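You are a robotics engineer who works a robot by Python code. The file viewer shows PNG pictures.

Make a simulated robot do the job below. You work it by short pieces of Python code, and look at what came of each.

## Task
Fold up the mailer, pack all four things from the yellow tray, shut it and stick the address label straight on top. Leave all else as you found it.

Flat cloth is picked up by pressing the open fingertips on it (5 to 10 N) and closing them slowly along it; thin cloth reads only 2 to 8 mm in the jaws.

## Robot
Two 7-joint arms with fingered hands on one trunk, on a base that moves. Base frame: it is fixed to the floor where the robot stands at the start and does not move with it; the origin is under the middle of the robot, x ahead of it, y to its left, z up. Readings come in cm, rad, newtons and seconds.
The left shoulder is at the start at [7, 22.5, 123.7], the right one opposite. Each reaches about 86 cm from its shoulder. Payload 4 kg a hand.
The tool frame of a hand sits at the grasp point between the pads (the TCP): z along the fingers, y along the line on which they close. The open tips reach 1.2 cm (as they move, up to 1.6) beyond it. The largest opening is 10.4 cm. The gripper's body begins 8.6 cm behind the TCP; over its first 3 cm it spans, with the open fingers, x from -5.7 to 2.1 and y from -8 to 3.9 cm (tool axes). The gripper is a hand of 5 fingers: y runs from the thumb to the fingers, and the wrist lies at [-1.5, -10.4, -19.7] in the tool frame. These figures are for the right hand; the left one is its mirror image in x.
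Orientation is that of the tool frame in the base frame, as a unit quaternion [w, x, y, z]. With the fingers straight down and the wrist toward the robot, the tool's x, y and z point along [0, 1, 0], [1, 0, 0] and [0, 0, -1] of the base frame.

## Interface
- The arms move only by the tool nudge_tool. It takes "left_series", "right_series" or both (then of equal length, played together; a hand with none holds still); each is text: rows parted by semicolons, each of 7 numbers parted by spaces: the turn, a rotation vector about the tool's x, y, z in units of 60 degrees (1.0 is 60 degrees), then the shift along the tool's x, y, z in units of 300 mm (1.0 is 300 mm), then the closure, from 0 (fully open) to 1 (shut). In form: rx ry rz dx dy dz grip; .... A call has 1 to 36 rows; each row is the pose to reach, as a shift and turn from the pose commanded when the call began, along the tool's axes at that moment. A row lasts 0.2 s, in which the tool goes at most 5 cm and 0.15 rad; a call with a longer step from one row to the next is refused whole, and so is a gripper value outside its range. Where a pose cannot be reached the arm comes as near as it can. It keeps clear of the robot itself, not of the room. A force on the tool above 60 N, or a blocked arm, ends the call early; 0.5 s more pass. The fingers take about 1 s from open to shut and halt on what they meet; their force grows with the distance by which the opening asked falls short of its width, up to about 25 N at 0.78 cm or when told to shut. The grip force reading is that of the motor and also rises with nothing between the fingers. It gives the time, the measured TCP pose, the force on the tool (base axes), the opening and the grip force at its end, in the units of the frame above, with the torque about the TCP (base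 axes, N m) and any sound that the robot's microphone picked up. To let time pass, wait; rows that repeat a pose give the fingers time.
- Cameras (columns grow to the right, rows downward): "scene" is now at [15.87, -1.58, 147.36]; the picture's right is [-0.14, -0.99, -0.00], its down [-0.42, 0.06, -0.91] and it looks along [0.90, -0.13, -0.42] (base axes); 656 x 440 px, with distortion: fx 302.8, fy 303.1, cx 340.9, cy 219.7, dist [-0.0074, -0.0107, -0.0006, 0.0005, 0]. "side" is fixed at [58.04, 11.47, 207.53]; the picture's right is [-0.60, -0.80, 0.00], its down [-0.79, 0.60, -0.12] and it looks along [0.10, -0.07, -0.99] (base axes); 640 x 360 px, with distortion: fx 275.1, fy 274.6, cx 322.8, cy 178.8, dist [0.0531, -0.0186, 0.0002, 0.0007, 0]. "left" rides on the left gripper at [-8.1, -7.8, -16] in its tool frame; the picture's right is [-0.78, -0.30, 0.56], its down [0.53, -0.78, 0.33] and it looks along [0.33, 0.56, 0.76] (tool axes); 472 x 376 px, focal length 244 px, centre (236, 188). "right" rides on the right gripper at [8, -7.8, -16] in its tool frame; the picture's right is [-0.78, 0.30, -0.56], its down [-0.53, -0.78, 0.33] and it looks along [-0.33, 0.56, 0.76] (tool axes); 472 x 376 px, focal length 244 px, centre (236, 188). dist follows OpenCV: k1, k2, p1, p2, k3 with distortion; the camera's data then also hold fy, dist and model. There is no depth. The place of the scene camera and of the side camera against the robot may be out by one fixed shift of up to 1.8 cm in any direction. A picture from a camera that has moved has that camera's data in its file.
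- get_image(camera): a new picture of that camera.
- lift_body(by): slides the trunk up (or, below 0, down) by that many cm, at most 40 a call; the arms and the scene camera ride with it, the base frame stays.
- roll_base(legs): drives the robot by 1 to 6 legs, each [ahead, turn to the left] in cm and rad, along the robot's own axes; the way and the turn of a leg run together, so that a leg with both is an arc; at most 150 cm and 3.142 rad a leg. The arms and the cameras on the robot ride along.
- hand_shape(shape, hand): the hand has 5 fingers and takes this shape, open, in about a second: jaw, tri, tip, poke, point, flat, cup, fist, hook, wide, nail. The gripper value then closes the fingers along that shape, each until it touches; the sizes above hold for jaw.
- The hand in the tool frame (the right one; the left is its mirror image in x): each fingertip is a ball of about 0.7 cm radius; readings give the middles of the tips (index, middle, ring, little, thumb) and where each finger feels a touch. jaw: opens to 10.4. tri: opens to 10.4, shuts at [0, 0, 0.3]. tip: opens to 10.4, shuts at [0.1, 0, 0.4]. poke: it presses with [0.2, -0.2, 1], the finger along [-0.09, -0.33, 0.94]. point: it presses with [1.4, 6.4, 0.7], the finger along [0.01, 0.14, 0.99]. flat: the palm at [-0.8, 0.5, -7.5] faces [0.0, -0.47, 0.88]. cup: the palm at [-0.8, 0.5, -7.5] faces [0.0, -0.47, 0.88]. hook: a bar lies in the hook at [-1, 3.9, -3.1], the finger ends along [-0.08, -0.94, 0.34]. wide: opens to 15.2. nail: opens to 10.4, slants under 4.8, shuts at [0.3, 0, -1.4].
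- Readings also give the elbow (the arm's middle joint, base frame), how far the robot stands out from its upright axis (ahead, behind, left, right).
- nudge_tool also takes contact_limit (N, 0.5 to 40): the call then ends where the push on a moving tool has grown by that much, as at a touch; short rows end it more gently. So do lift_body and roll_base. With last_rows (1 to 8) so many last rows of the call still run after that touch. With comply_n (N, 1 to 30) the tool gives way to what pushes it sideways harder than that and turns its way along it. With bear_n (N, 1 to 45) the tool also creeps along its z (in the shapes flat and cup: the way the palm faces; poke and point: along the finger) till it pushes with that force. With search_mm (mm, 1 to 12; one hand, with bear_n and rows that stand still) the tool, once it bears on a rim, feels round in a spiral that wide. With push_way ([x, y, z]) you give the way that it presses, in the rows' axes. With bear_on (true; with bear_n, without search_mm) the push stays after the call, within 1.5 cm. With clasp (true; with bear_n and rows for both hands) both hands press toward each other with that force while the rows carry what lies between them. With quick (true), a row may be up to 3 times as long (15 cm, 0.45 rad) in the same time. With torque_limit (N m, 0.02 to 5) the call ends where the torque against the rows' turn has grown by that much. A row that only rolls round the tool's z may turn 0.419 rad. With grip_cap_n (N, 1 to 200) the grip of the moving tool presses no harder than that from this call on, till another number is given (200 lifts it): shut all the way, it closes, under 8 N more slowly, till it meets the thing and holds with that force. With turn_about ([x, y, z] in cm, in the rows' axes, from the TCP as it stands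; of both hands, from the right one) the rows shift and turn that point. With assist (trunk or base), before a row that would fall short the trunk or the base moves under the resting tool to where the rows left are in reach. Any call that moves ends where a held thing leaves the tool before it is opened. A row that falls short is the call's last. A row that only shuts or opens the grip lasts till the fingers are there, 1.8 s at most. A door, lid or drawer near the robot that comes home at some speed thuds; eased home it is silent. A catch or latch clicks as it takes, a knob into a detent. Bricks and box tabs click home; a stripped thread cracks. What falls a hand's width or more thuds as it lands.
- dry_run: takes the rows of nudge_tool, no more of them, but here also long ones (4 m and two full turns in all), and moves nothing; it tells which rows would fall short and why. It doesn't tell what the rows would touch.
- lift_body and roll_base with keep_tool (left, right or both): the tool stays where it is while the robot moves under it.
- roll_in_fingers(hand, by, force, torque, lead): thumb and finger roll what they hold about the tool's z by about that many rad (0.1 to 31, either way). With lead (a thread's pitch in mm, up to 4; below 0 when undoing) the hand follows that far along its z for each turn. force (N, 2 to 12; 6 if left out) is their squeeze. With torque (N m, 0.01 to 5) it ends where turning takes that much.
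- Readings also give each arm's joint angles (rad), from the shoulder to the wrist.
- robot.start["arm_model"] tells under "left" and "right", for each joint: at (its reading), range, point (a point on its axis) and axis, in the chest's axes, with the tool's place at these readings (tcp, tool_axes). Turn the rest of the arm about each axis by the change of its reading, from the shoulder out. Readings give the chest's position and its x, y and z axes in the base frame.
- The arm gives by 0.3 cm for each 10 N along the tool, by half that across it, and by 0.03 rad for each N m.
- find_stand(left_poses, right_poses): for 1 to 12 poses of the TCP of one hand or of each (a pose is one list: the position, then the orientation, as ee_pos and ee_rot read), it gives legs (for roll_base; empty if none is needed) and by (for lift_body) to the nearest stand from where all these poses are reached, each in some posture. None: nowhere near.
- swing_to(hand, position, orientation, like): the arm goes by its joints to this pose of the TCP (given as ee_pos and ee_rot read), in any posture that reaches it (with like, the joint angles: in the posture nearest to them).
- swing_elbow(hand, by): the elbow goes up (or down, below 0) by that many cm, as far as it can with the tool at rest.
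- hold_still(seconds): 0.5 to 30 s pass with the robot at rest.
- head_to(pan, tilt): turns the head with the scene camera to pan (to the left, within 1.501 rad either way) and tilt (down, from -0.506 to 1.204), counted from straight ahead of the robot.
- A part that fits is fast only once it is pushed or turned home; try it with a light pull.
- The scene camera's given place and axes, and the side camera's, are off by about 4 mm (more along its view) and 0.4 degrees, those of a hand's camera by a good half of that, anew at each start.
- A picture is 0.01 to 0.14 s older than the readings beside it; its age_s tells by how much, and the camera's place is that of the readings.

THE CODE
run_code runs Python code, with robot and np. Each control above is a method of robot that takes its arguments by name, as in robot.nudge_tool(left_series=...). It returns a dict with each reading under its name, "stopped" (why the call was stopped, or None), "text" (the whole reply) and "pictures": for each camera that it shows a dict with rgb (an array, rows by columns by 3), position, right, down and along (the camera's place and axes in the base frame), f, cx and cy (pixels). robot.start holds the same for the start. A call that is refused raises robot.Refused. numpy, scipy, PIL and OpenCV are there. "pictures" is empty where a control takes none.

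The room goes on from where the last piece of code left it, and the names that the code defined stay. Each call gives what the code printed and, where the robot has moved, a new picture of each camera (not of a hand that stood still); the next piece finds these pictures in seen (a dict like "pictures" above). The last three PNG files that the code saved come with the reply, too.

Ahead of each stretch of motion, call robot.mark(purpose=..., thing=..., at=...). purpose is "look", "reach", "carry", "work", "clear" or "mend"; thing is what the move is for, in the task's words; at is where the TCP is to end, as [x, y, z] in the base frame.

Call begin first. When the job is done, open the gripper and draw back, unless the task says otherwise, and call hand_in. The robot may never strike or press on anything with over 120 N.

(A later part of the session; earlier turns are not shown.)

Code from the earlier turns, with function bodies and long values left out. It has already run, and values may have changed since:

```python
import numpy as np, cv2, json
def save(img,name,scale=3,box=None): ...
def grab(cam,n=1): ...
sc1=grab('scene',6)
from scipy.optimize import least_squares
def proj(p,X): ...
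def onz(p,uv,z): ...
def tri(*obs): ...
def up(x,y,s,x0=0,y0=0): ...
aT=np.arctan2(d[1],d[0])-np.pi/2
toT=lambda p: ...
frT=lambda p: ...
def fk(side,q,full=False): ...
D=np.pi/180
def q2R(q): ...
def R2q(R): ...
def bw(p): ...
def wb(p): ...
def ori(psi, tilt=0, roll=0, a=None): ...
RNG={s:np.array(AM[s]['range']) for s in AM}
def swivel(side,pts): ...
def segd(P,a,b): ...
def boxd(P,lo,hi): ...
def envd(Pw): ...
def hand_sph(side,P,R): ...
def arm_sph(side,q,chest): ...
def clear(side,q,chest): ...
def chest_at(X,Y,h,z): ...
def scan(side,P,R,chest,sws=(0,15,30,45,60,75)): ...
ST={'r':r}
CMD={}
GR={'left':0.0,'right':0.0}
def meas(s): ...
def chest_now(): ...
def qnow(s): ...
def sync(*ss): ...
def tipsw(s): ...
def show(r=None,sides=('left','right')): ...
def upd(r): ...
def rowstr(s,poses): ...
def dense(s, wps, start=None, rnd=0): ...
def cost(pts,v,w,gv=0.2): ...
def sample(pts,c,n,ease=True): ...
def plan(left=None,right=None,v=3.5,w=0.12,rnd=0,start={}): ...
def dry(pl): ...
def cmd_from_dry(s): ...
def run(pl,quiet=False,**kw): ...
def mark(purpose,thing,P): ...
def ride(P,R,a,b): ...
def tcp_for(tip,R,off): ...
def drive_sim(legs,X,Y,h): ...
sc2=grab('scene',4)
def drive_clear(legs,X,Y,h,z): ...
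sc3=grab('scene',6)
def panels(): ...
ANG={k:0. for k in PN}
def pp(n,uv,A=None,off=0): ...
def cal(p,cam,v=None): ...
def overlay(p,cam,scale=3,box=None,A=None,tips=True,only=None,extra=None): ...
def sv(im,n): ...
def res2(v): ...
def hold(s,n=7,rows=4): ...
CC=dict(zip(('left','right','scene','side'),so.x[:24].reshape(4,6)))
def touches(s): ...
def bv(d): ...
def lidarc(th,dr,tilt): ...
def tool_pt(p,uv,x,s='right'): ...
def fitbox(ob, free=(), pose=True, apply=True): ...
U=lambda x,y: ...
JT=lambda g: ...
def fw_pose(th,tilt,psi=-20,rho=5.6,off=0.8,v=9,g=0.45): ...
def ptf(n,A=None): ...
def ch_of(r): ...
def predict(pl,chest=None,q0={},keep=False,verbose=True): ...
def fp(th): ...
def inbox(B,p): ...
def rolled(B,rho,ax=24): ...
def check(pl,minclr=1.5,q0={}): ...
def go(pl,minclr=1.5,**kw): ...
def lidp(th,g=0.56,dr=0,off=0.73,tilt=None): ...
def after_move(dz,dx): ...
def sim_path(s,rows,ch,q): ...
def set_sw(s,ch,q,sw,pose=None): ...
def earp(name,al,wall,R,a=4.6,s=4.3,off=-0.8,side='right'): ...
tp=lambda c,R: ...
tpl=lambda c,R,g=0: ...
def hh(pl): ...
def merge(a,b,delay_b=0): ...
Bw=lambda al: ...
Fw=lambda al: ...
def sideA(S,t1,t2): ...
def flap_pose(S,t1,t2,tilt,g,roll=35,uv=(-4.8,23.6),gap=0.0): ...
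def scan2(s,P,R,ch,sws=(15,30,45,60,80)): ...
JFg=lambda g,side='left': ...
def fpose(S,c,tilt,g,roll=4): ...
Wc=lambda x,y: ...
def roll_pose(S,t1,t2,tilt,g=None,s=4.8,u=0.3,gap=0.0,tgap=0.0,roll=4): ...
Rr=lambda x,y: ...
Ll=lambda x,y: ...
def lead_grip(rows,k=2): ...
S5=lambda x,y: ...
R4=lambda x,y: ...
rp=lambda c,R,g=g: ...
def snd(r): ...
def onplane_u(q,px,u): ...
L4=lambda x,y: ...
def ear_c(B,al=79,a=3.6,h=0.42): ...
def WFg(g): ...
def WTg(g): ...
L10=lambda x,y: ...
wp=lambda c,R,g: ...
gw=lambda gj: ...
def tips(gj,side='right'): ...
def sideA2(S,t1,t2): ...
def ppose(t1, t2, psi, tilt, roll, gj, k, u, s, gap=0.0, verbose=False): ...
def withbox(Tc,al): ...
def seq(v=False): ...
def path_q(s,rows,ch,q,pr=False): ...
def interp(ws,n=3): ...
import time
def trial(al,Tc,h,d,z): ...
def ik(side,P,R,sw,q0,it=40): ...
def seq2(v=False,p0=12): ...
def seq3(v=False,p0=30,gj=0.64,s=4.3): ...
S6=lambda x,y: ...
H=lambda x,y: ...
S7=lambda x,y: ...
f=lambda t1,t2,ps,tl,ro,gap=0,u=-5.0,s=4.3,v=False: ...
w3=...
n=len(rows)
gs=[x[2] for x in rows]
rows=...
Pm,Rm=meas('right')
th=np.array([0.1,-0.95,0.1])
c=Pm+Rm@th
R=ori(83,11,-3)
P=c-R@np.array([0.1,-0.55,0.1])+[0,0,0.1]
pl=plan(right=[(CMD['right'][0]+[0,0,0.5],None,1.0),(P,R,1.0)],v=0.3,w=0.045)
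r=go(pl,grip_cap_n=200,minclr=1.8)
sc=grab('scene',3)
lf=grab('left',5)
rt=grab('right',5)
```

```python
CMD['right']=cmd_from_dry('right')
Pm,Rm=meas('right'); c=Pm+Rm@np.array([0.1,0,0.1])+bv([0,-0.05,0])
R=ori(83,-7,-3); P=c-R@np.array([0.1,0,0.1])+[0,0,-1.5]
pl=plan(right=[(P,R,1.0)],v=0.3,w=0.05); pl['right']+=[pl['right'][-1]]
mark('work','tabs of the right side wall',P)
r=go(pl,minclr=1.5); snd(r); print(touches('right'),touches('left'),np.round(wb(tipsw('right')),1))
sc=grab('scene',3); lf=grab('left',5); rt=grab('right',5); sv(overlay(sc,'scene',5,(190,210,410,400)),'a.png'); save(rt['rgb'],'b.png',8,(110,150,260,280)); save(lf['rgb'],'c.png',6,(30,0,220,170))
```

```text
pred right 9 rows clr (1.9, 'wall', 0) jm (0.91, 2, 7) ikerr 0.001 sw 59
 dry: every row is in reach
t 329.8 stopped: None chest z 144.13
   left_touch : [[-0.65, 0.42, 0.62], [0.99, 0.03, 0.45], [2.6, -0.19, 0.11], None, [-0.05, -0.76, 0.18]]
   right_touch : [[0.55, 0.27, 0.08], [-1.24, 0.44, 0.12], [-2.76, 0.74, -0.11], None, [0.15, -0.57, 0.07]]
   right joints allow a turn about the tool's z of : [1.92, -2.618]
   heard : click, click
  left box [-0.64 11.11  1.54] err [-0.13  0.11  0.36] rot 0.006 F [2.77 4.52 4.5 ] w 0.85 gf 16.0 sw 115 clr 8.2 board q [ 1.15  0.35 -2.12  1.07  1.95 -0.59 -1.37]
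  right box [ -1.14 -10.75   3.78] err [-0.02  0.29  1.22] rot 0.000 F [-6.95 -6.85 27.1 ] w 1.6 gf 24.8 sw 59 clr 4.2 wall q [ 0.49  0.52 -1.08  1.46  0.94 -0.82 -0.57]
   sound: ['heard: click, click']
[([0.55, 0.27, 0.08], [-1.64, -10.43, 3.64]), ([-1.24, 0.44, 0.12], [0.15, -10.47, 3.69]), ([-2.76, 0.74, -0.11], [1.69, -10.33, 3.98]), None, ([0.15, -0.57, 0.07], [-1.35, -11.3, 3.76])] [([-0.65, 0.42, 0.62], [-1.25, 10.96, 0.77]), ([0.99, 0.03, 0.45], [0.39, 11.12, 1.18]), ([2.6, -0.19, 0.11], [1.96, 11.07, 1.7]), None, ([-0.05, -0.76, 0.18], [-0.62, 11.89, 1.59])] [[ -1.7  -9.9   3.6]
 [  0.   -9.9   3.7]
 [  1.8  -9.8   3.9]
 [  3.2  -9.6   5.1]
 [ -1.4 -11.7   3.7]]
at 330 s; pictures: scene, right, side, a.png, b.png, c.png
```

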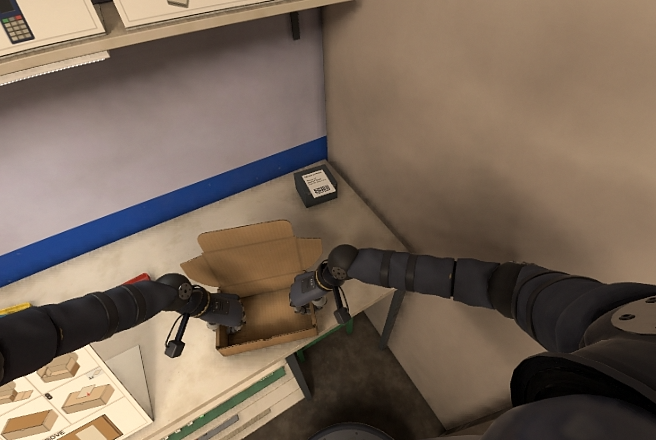

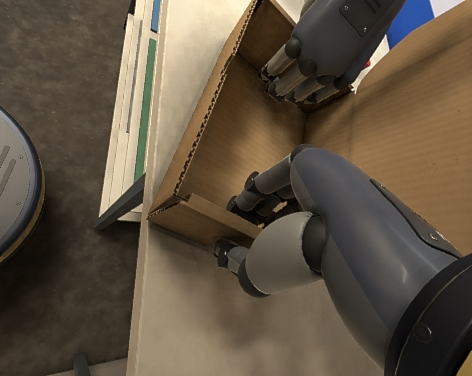

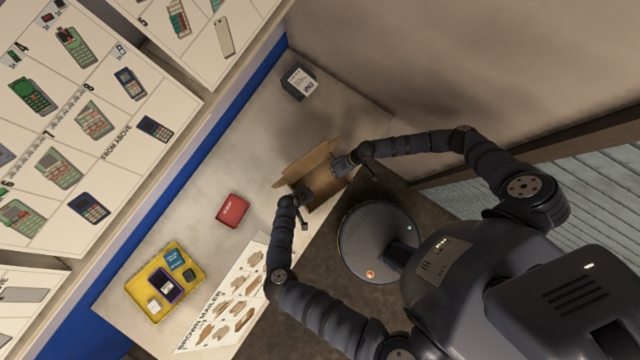

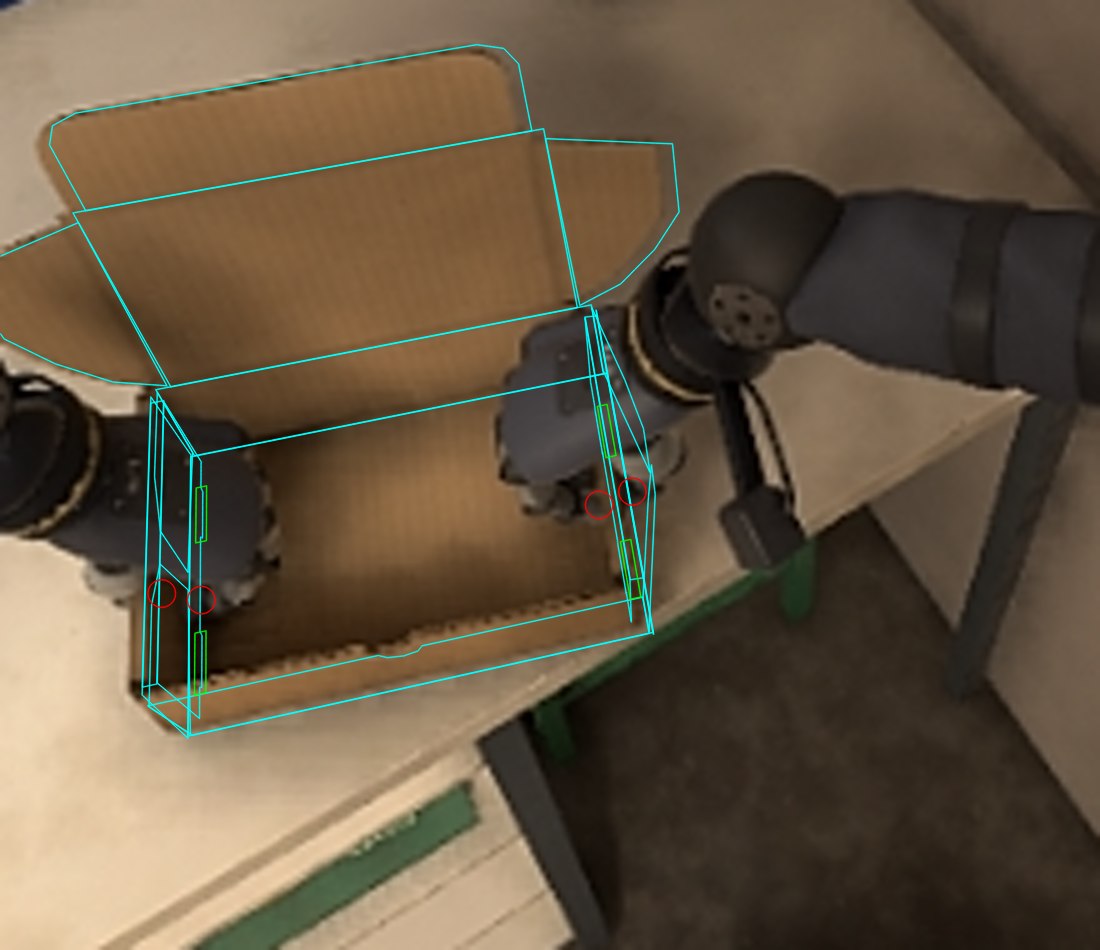

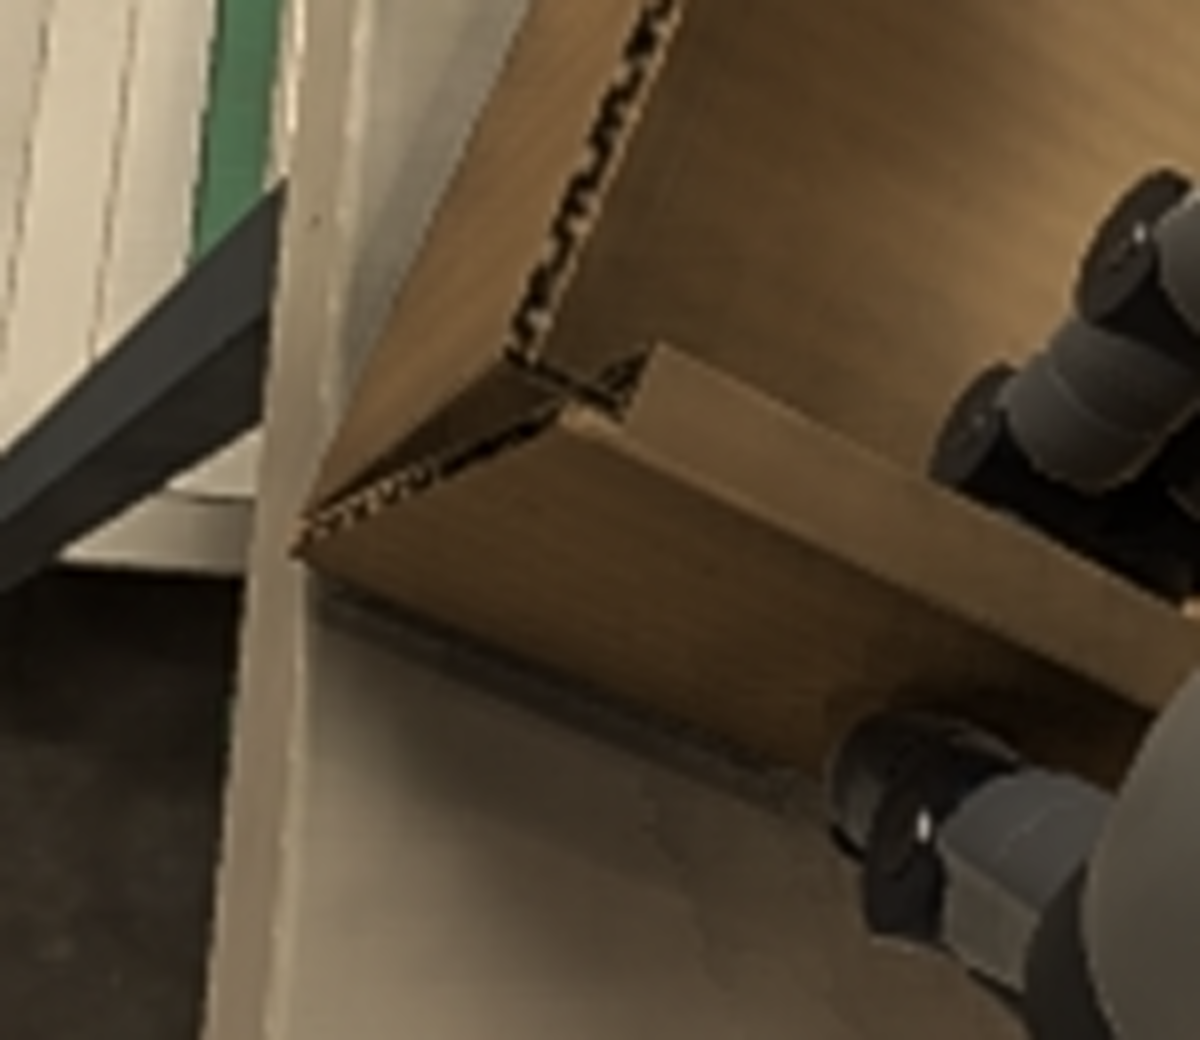

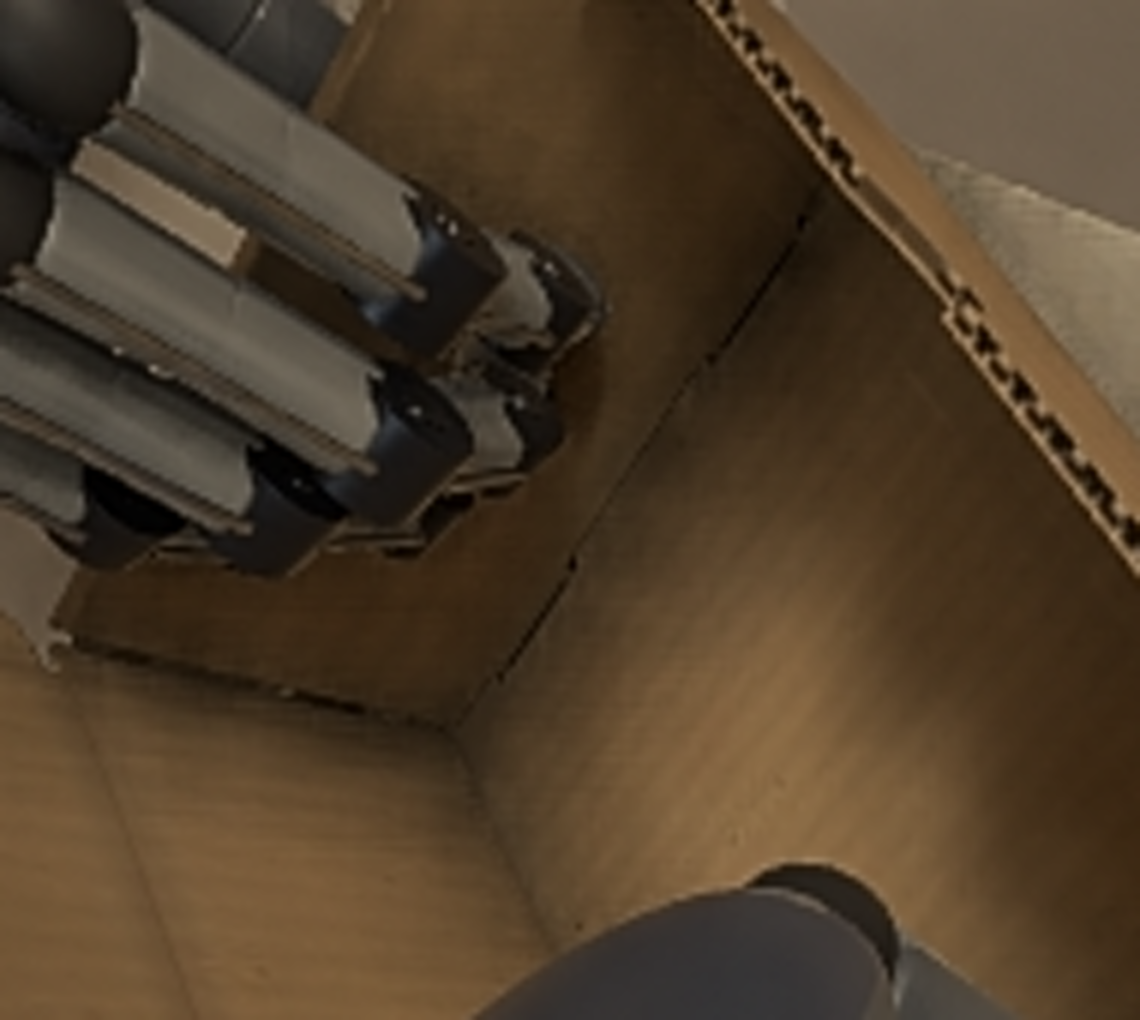

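```python
ANG.update(oR=90,sR=90,iR=90,eFR=90,eBR=90)
sd=grab('side',24)
save(sd['rgb'],'a.png',10,(115,230,225,335))
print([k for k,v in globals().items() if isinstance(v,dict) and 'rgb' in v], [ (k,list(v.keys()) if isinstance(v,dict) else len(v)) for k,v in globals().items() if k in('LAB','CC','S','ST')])
print(CC)
save(robot.start['pictures']['scene']['rgb'],'b.png',2)
```

```text
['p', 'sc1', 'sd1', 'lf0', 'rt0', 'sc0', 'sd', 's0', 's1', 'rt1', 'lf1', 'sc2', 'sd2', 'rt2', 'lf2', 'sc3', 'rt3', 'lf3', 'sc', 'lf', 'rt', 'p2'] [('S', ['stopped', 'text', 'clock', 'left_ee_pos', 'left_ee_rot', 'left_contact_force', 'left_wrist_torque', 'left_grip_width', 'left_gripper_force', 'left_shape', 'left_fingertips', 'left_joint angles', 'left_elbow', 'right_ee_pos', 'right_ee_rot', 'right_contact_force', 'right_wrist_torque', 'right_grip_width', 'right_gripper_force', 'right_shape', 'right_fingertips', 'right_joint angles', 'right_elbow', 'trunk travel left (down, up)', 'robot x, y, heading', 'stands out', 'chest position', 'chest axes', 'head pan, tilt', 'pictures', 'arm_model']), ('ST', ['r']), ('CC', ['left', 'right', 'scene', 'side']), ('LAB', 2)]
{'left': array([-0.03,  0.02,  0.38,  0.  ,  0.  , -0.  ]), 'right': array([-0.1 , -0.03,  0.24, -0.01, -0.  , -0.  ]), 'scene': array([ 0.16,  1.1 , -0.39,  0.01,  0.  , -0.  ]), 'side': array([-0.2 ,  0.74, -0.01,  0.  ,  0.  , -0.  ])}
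at 330 s; pictures: a.png, b.png
```

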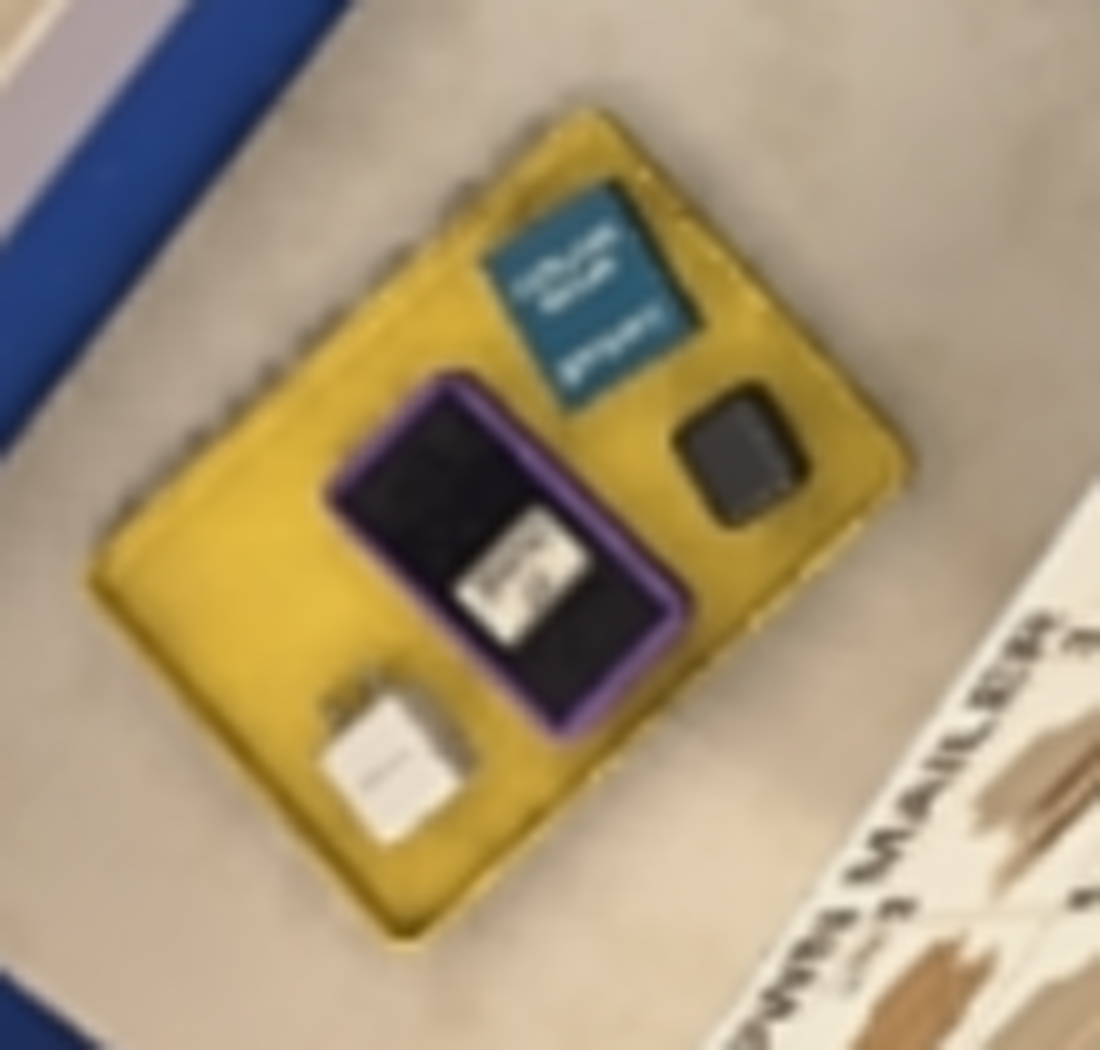

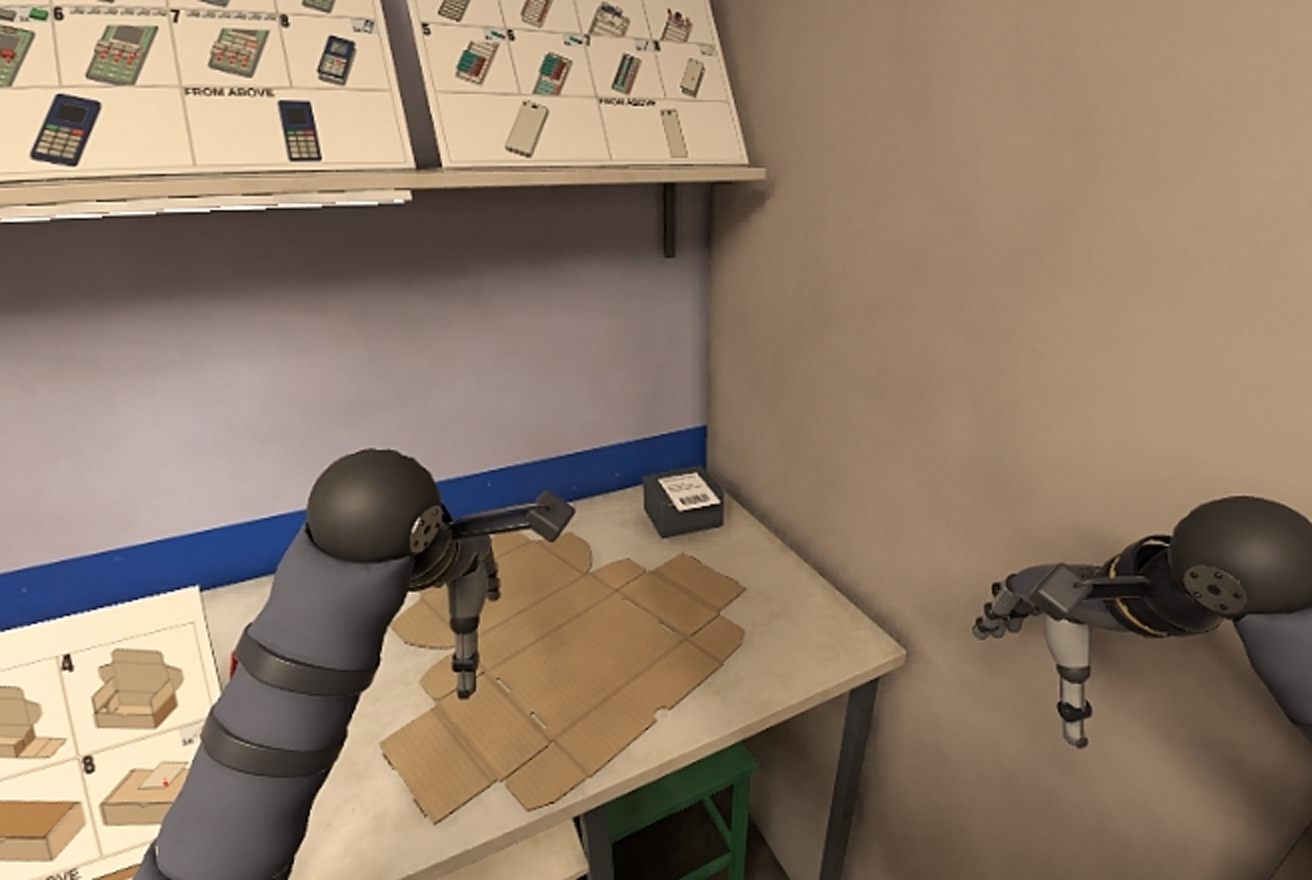

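```python
Z10=lambda x,y:up(x,y,10,115,230)
sdc=cal(sd,'side')
IT={}
for n,pts,z in [('phone',[(452,364),(318,495),(560,742),(694,603)],86.4),('teal',[(610,182),(482,260),(568,412),(695,332)],87.6),('buds',[(755,385),(668,432),(728,533),(803,478)],87.6),('charger',[(388,690),(318,765),(390,845),(462,772)],88.2),('tray',[(595,105),(85,578),(405,950),(920,465)],87)]:
    C=toT(onz(sdc,[Z10(*p) for p in pts],z))[:,:2]; e=np.roll(C,-1,0)-C
    IT[n]=C; print(n,np.round(C,1).tolist(),'centre',C.mean(0),'len',np.linalg.norm(e,axis=1),'ang',np.arctan2(e[:,1],e[:,0])/D)
for k in ['sc0','sc1','sc2','sc3','s0','s1','p','p2']:
    v=globals()[k]; print(k,v['rgb'].shape,toT(v['position']),toT(v['along']), np.round(proj(v,frT([97,53,86]))[0]))
```

```text
phone [[103.4, 49.8], [104.7, 56.9], [90.3, 59.1], [89.1, 51.9]] centre [96.85 54.42] len [ 7.24 14.56  7.38 14.45] ang [ 79.86 171.14 -99.21  -8.31]
teal [[102.1, 39.8], [104.5, 45.2], [97.8, 48.1], [95.4, 42.7]] centre [99.97 43.99] len [5.92 7.35 5.88 7.3 ] ang [  65.84  156.89 -113.64  -23.37]
buds [[92.1, 43.1], [93.9, 46.5], [89.3, 48.3], [88.1, 44.9]] centre [90.84 45.72] len [3.89 4.89 3.62 4.35] ang [  62.13  158.06 -109.73  -25.35]
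charger [[96.8, 60.4], [97.3, 64.1], [93.0, 64.9], [92.4, 61.2]] centre [94.88 62.65] len [3.8  4.41 3.79 4.54] ang [ 82.25 169.32 -99.8  -10.79]
tray [[104.8, 37.9], [110.2, 64.3], [90.3, 68.5], [84.5, 42.1]] centre [97.48 53.2 ] len [26.92 20.34 26.94 20.73] ang [  78.44  168.17 -102.37  -11.77]
sc0 (440, 656, 3) [ 14.51  -6.62 147.36] [ 0.81 -0.41 -0.42] [-37. 370.]
sc1 (440, 656, 3) [ 13.33   2.2  143.6 ] [ 0.64  0.28 -0.72] [307. 137.]
sc2 (440, 656, 3) [ 13.33   2.22 143.58] [ 0.64  0.28 -0.72] [307. 137.]
sc3 (440, 656, 3) [ 41.77 -10.8  149.88] [ 0.63 -0.12 -0.77] [ 55. 252.]
s0 (440, 656, 3) [ 14.56  -5.84 147.43] [ 0.81 -0.41 -0.43] [-30. 365.]
s1 (440, 656, 3) [ 13.38   2.98 143.67] [ 0.63  0.29 -0.73] [310. 135.]
p (440, 656, 3) [ 32.8  -12.78 149.92] [ 0.63 -0.12 -0.77] [ 60. 227.]
p2 (360, 640, 3) [ 58.63  -7.89 207.53] [ 0.07 -0.1  -0.99] [165. 283.]
at 330 s; pictures: none, as the robot has not moved
```

```python
save(np.clip((sc1['rgb'].astype(float)+sc2['rgb'])/2,0,255).astype(np.uint8),'a.png',10,(255,105,365,175)); save(sc3['rgb'],'b.png',8,(0,205,140,305)); save(sc1['rgb'],'c.png',2)
```

```text
at 330 s; pictures: a.png, b.png, c.png
```

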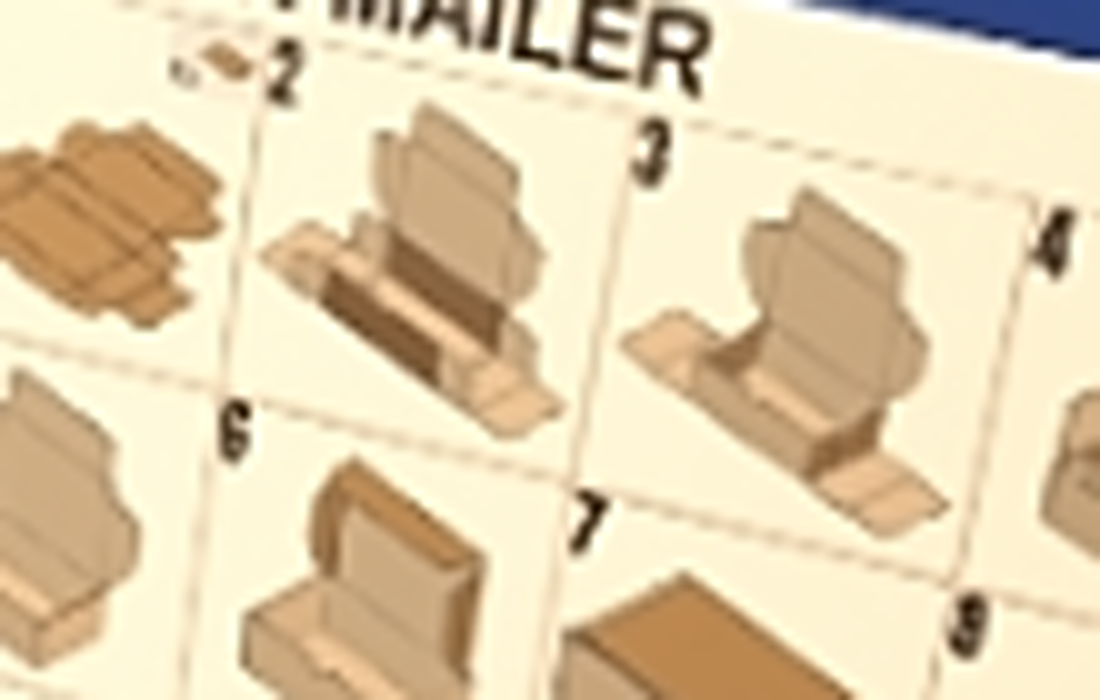

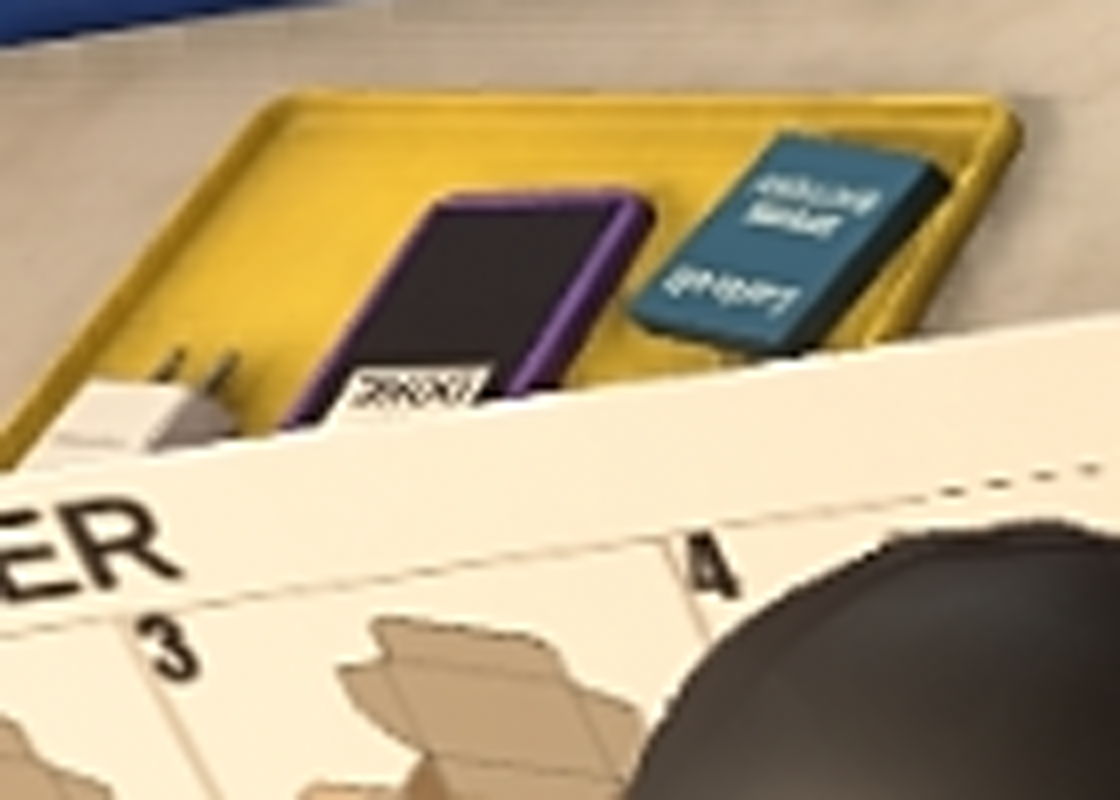

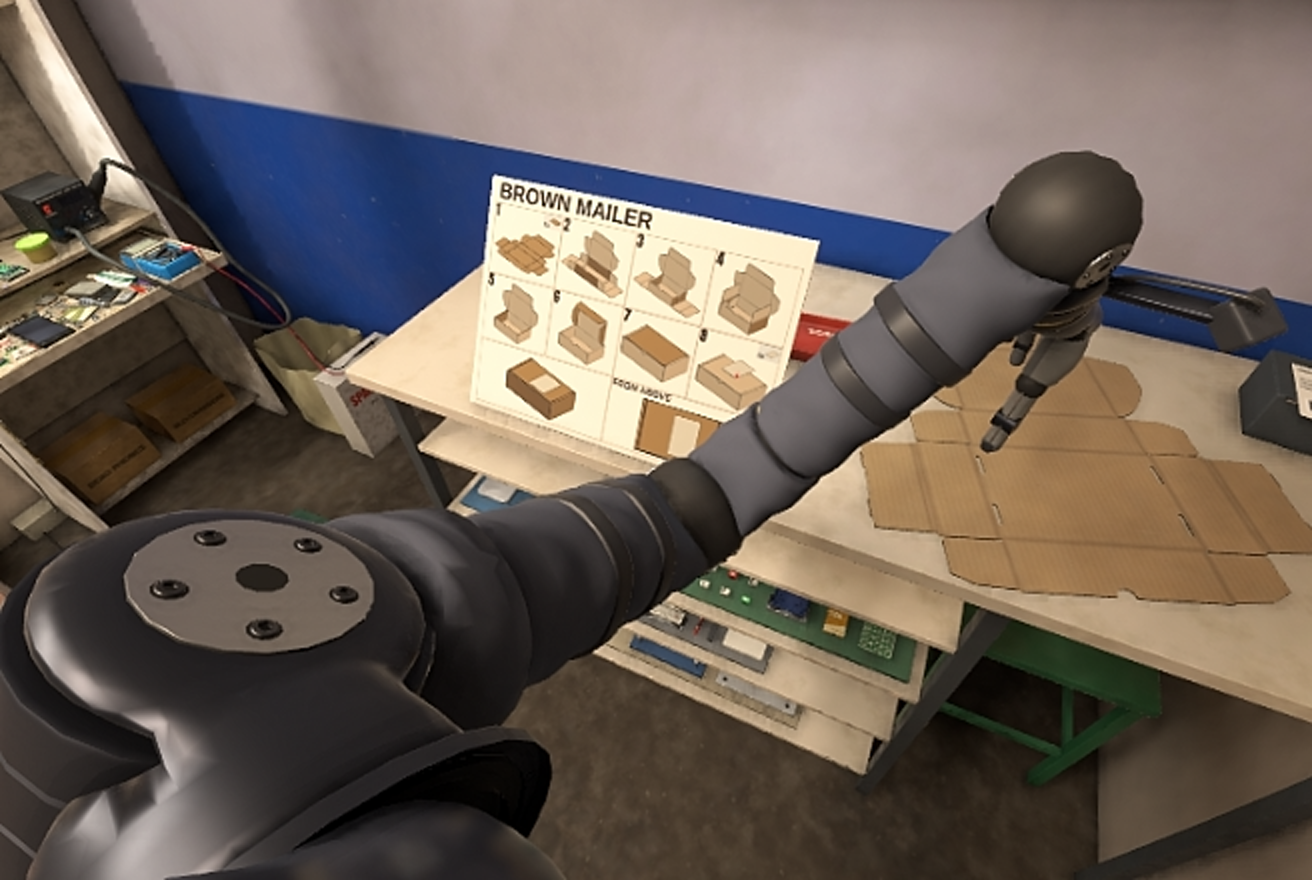

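```python
Q8=lambda x,y:up(x,y,8,0,205); s3=cal(sc3,'scene')
def vert(p,X,px):
    s_=least_squares(lambda z:proj(p,[X[0],X[1],z[0]])[0]-px,[X[2]-1]); return round(X[2]-s_.x[0],2),np.round(s_.fun,1)
for n,a,b,bot in [('teal FL',(780,132),(482,260),None),('teal FR',(930,152),(610,182),(952,185)),('teal NL',(632,315),(568,412),None),('teal NR',(778,348),(695,332),None),('phone FL',(432,197),(318,495),None),('phone FR',(638,190),(452,364),(660,215)),('chg FL',(88,380),(318,765),None),('chg FR',(187,385),(388,690),(240,432)),('tray FL',(280,90),(85,578),None),('tray FR',(1010,97),(595,105),None)]:
    X,res=tri((s3,Q8(*a)),(sdc,Z10(*b))); print(n,np.round(toT(X),1),res, vert(s3,X,Q8(*bot)) if bot else '')
print(ST['r']['stands out'],ST['r']['trunk travel left (down, up)'],ST['r']['robot x, y, heading'])
```

```text
teal FL [105.1  45.9  86.1] [array([ 0.1, -0. ]), array([-0.,  0.])] 
teal FR [102.5  40.1  86.8] [array([-0.4,  0.2]), array([ 0. , -0.2])] (np.float64(1.61), array([ 0.3, -0.2]))
teal NL [98.5 49.1 85.3] [array([-0.2,  0.1]), array([ 0. , -0.1])] 
teal NR [96.  43.6 85.7] [array([ 0.1, -0.1]), array([-0. ,  0.1])] 
phone FL [104.9  57.4  85.7] [array([ 0.4, -0.2]), array([-0. ,  0.3])] 
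phone FR [103.5  50.   86. ] [array([ 0.3, -0.1]), array([-0. ,  0.2])] (np.float64(1.21), array([ 0.5, -0.5]))
chg FL [97.9 64.9 86.8] [array([-0.5,  0.3]), array([-0. , -0.3])] 
chg FR [97.2 61.3 86.8] [array([ 0.6, -0.3]), array([0. , 0.3])] (np.float64(2.3), array([ 0.9, -1.2]))
tray FL [110.8  64.8  85.9] [array([-0.5,  0.2]), array([ 0. , -0.3])] 
tray FR [105.1  38.2  86.3] [array([ 0.3, -0.1]), array([-0. ,  0.2])] 
[56.5, 27.0, 40.4, 45.4] [-93.5, 0.5] [21.23, -5.33, 0.196]
at 330 s; pictures: none, as the robot has not moved
```

```python
def oriT(psi,tilt=0,roll=0): return ori(psi,tilt,roll,a=aT)
p_,r_,pts,_=fk('left',qnow('left'),True); print('arm',np.linalg.norm(pts[3]-pts[1]),np.linalg.norm(pts[5]-pts[3]),'shoulder in chest',pts[1])
KEY={'buds':(frT([90.9,45.8,86.6]),oriT(-23)),'phone':(frT([98.3,54.3,86.3]),oriT(81.4)),'chg':(frT([95,62.9,86.7]),oriT(79.5)),'teal':(frT([99,44.7,86.3]),oriT(67)),
 'boxR':(frT([72+0.8-4.9,-16-0.6-6.3,86.5]),oriT(-38)),'boxL':(frT([75,-13,88]),oriT(-38))}
def best_pose(s,P,R,ch,sws=(40,70,100,130,160),seeds=None):
    out=[]
    for sw in sws:
        for q0 in seeds or [np.array([0.8,0.5,-1.2,1.0,0.5,-0.8,0]),np.array([0.8,0.5,-1.2,1.0,1.2,-0.8,1.5]),np.array([1.2,0.5,-2.0,1.0,1.8,-0.8,-1])]:
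            q,e=ik(s,ch[1].T@(P-ch[0]),ch[1].T@R,sw*D,q0)
            if e<5e-3:
                if q[5]>0: q[4]+=np.pi; q[6]+=np.pi; q[5]*=-1; q,e=ik(s,ch[1].T@(P-ch[0]),ch[1].T@R,sw*D,q)
                q[[4,6]]=(q[[4,6]]+np.pi)%(2*np.pi)-np.pi
                m=np.minimum(q-RNG[s][:,0],RNG[s][:,1]-q); out.append((sw,round(float(clear(s,q,ch)[0]),1),round(float(m.min()),2),q)); break
    return out
t0=time.time()
for X,Y,h,z in [(29,12,-35,143.7),(29,17,-40,143.7),(29,22,-45,143.7),(29,17,-40,137),(29,22,-40,138)]:
    ch=chest_at(X-0.5,Y,h,z); print((X,Y,h,z))
    for k,(P,R) in KEY.items():
        o=best_pose('left',P,R,ch); print('  ',k,[(a,b,c) for a,b,c,q in o], np.round(o[len(o)//2][3],2) if o else '')
print(time.time()-t0)
```

```text
arm 33.06302156277628 31.068956602709765 shoulder in chest [ 6.98 22.51  0.01]
(29, 12, -35, 143.7)
   buds [(40, -4.8, 0.9), (70, -4.7, 0.78), (100, -3.4, 0.72), (130, -1.5, -0.08), (160, 0.5, 0.34)] [-0.43  0.98 -0.03  1.09  1.82 -0.31 -0.77]
   phone [(40, 1.3, 0.34), (70, 2.3, 0.34), (100, 3.6, 0.34), (130, 5.1, 0.34), (160, 6.1, 0.34)] [ 0.52  0.87 -0.94  0.37  0.78 -0.91  1.83]
   chg [(40, 0.8, 0.3), (70, 1.3, 0.29), (100, 2.1, 0.3), (130, 3.1, 0.3), (160, 3.9, 0.3)] [ 0.33  0.94 -0.69  0.33  0.77 -0.78  1.64]
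   teal [(40, -2.6, 0.77), (70, 0.0, 0.77), (100, 3.6, 0.77), (130, 6.5, 0.77), (160, 8.6, 0.1)] [ 0.46  0.95 -0.99  0.8   0.62 -1.01  1.98]
   boxR [(40, 7.6, 0.39), (70, 6.1, 0.42), (100, 10.9, 0.34), (130, 11.7, 0.0), (160, 11.7, -0.42)] [ 1.04 -0.06 -2.12  1.03  0.45 -0.89  1.84]
   boxL [(40, 2.7, 0.67), (70, 1.1, 0.78), (100, 4.4, 0.54), (130, 9.6, 0.07), (160, 13.2, -0.35)] [ 1.06  0.32 -2.03  1.36  0.29 -0.89  1.8 ]
(29, 17, -40, 143.7)
   buds [(40, -4.5, 0.82), (70, -4.8, 0.68), (100, -3.3, 0.57), (130, -1.0, 0.12), (160, 1.1, 0.02)] [-0.58  0.94  0.09  1.23  1.46 -0.26 -0.38]
   phone [(40, -1.2, 0.62), (70, 1.0, 0.62), (100, 4.0, 0.62), (130, 6.8, 0.62), (160, 7.9, 0.33)] [ 0.31  0.97 -0.76  0.65  0.71 -1.04  2.  ]
   chg [(40, -1.9, 0.65), (70, -0.5, 0.65), (100, 1.9, 0.65), (130, 4.5, 0.65), (160, 6.6, 0.6)] [-0.01  1.02 -0.39  0.68  0.65 -0.93  1.86]
   teal [(40, -3.3, 0.81), (70, -0.1, 0.82), (100, 4.2, 0.88), (130, 7.6, 0.73), (160, 9.6, 0.08)] [ 0.35  0.99 -0.9   0.92  0.61 -1.09  2.08]
   boxR [(40, 8.4, 0.32), (70, 7.4, 0.36), (100, 11.1, 0.3), (130, 11.7, 0.02), (160, 11.7, -0.43)] [ 1.02 -0.11 -2.09  0.86  0.53 -0.85  1.78]
   boxL [(40, 2.2, 0.64), (70, 1.0, 0.74), (100, 4.4, 0.57), (130, 9.3, 0.09), (160, 12.9, -0.34)] [ 1.06  0.29 -2.    1.27  0.35 -0.89  1.8 ]
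(29, 22, -45, 143.7)
   buds [(40, -4.4, 0.74), (70, -4.8, 0.61), (100, -3.0, 0.48), (130, -0.6, 0.52), (160, 1.7, -0.05)] [-0.68  0.89  0.16  1.33  1.06 -0.25  0.05]
   phone [(40, -2.3, 0.77), (70, 0.6, 0.77), (100, 4.4, 0.77), (130, 7.8, 0.73), (160, 7.9, 0.31)] [ 0.14  1.01 -0.61  0.81  0.69 -1.13  2.11]
   chg [(40, -3.0, 0.83), (70, -1.1, 0.83), (100, 2.1, 0.83), (130, 5.4, 0.82), (160, 7.7, 0.63)] [-0.23  1.01 -0.19  0.87  0.6  -1.02  1.98]
   teal [(40, -3.7, 0.73), (70, -0.0, 0.75), (100, 4.8, 0.84), (130, 8.5, 0.63), (160, 8.5, 0.06)] [ 0.27  1.01 -0.82  1.    0.61 -1.15  2.16]
   boxR [(40, 10.4, 0.23), (70, 9.9, 0.27), (100, 11.7, 0.23), (130, 11.7, 0.03), (160, 11.7, -0.45)] [ 1.   -0.17 -2.06  0.63  0.63 -0.78  1.68]
   boxL [(40, 2.1, 0.6), (70, 1.2, 0.7), (100, 4.3, 0.59), (130, 9.0, 0.11), (160, 12.3, -0.33)] [ 1.06  0.26 -1.97  1.16  0.41 -0.87  1.78]
(29, 17, -40, 137)
   buds [(40, -3.9, 0.81), (70, -4.5, 0.55), (100, -3.8, 0.32), (130, -1.3, 0.13), (160, 1.1, -0.53)] [-0.83  0.98  0.35  1.46  1.25 -0.36 -0.09]
   phone [(40, -4.9, 0.62), (70, -2.7, 0.66), (100, 2.1, 0.79), (130, 6.8, 0.78), (160, 7.9, -0.05)] [ 0.11  1.15 -0.55  1.    0.72 -1.22  2.05]
   chg [(40, -4.3, 0.75), (70, -3.3, 0.78), (100, 0.1, 0.82), (130, 4.1, 0.9), (160, 7.1, 0.1)] [-0.33  1.14 -0.06  1.02  0.67 -1.1   1.9 ]
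   teal [(40, -4.7, 0.6), (70, -3.3, 0.63), (100, 2.6, 0.77), (130, 7.6, 0.64), (160, 9.0, -0.22)] [ 0.27  1.15 -0.78  1.2   0.65 -1.24  2.09]
   boxR [(40, 3.2, 0.4), (70, 1.4, 0.46), (100, 7.1, 0.39), (130, 11.7, 0.1), (160, 11.7, -0.31)] [ 1.17 -0.01 -2.04  1.15  0.57 -1.    1.78]
   boxL [(40, -0.3, 0.69), (70, -2.5, 0.82), (100, 2.6, 0.58), (130, 8.5, 0.11), (160, 12.8, -0.29)] [ 1.19  0.37 -1.98  1.49  0.43 -1.01  1.76]
(29, 22, -40, 138)
   buds [(40, -3.8, 0.8), (70, -4.8, 0.59), (100, -3.2, 0.43), (130, -0.7, 0.44), (160, 1.8, -0.32)] [-0.73  1.02  0.19  1.53  0.88 -0.36  0.33]
   phone [(40, -4.9, 0.56), (70, -2.1, 0.6), (100, 3.0, 0.73), (130, 7.7, 0.67), (160, 7.9, -0.09)] [ 0.27  1.12 -0.74  1.04  0.73 -1.27  2.16]
   chg [(40, -4.6, 0.67), (70, -3.2, 0.7), (100, 0.7, 0.83), (130, 5.1, 0.76), (160, 7.9, -0.03)] [-0.23  1.14 -0.21  1.11  0.65 -1.18  2.02]
   teal [(40, -4.3, 0.55), (70, -2.2, 0.58), (100, 3.6, 0.72), (130, 8.3, 0.54), (160, 8.3, -0.2)] [ 0.47  1.09 -1.01  1.18  0.67 -1.28  2.18]
   boxR [(40, 7.1, 0.22), (70, 5.9, 0.26), (100, 8.7, 0.21), (130, 11.7, 0.08), (160, 11.7, -0.38)] [ 1.12 -0.19 -2.04  0.8   0.69 -0.88  1.64]
   boxL [(40, 0.5, 0.56), (70, -1.1, 0.67), (100, 2.7, 0.59), (130, 7.8, 0.13), (160, 11.7, -0.29)] [ 1.17  0.22 -1.98  1.27  0.51 -0.94  1.7 ]
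3.855572462081909
at 330 s; pictures: none, as the robot has not moved
```

```python
save(sd['rgb'],'a.png',5,(160,215,330,360))
s1c=cal(sc1,'scene'); print(proj(s1c,frT([[73.5,14,112],[73.5,57,112],[58.3,14,85.2],[58.3,57,85.2]]))*2)
print((proj(sdc,frT([[73.5,14,112],[73.5,57,112],[58.3,14,85.2],[58.3,57,85.2]]))-[160,215])*5)
save(sd['rgb'],'b.png',2)
```

```text
[[822.03 236.03]
 [484.7  167.82]
 [752.31 500.27]
 [463.76 401.59]]
[[462.63 123.16]
 [ 60.5  702.28]
 [685.03 192.03]
 [386.42 642.58]]
at 330 s; pictures: a.png, b.png
```

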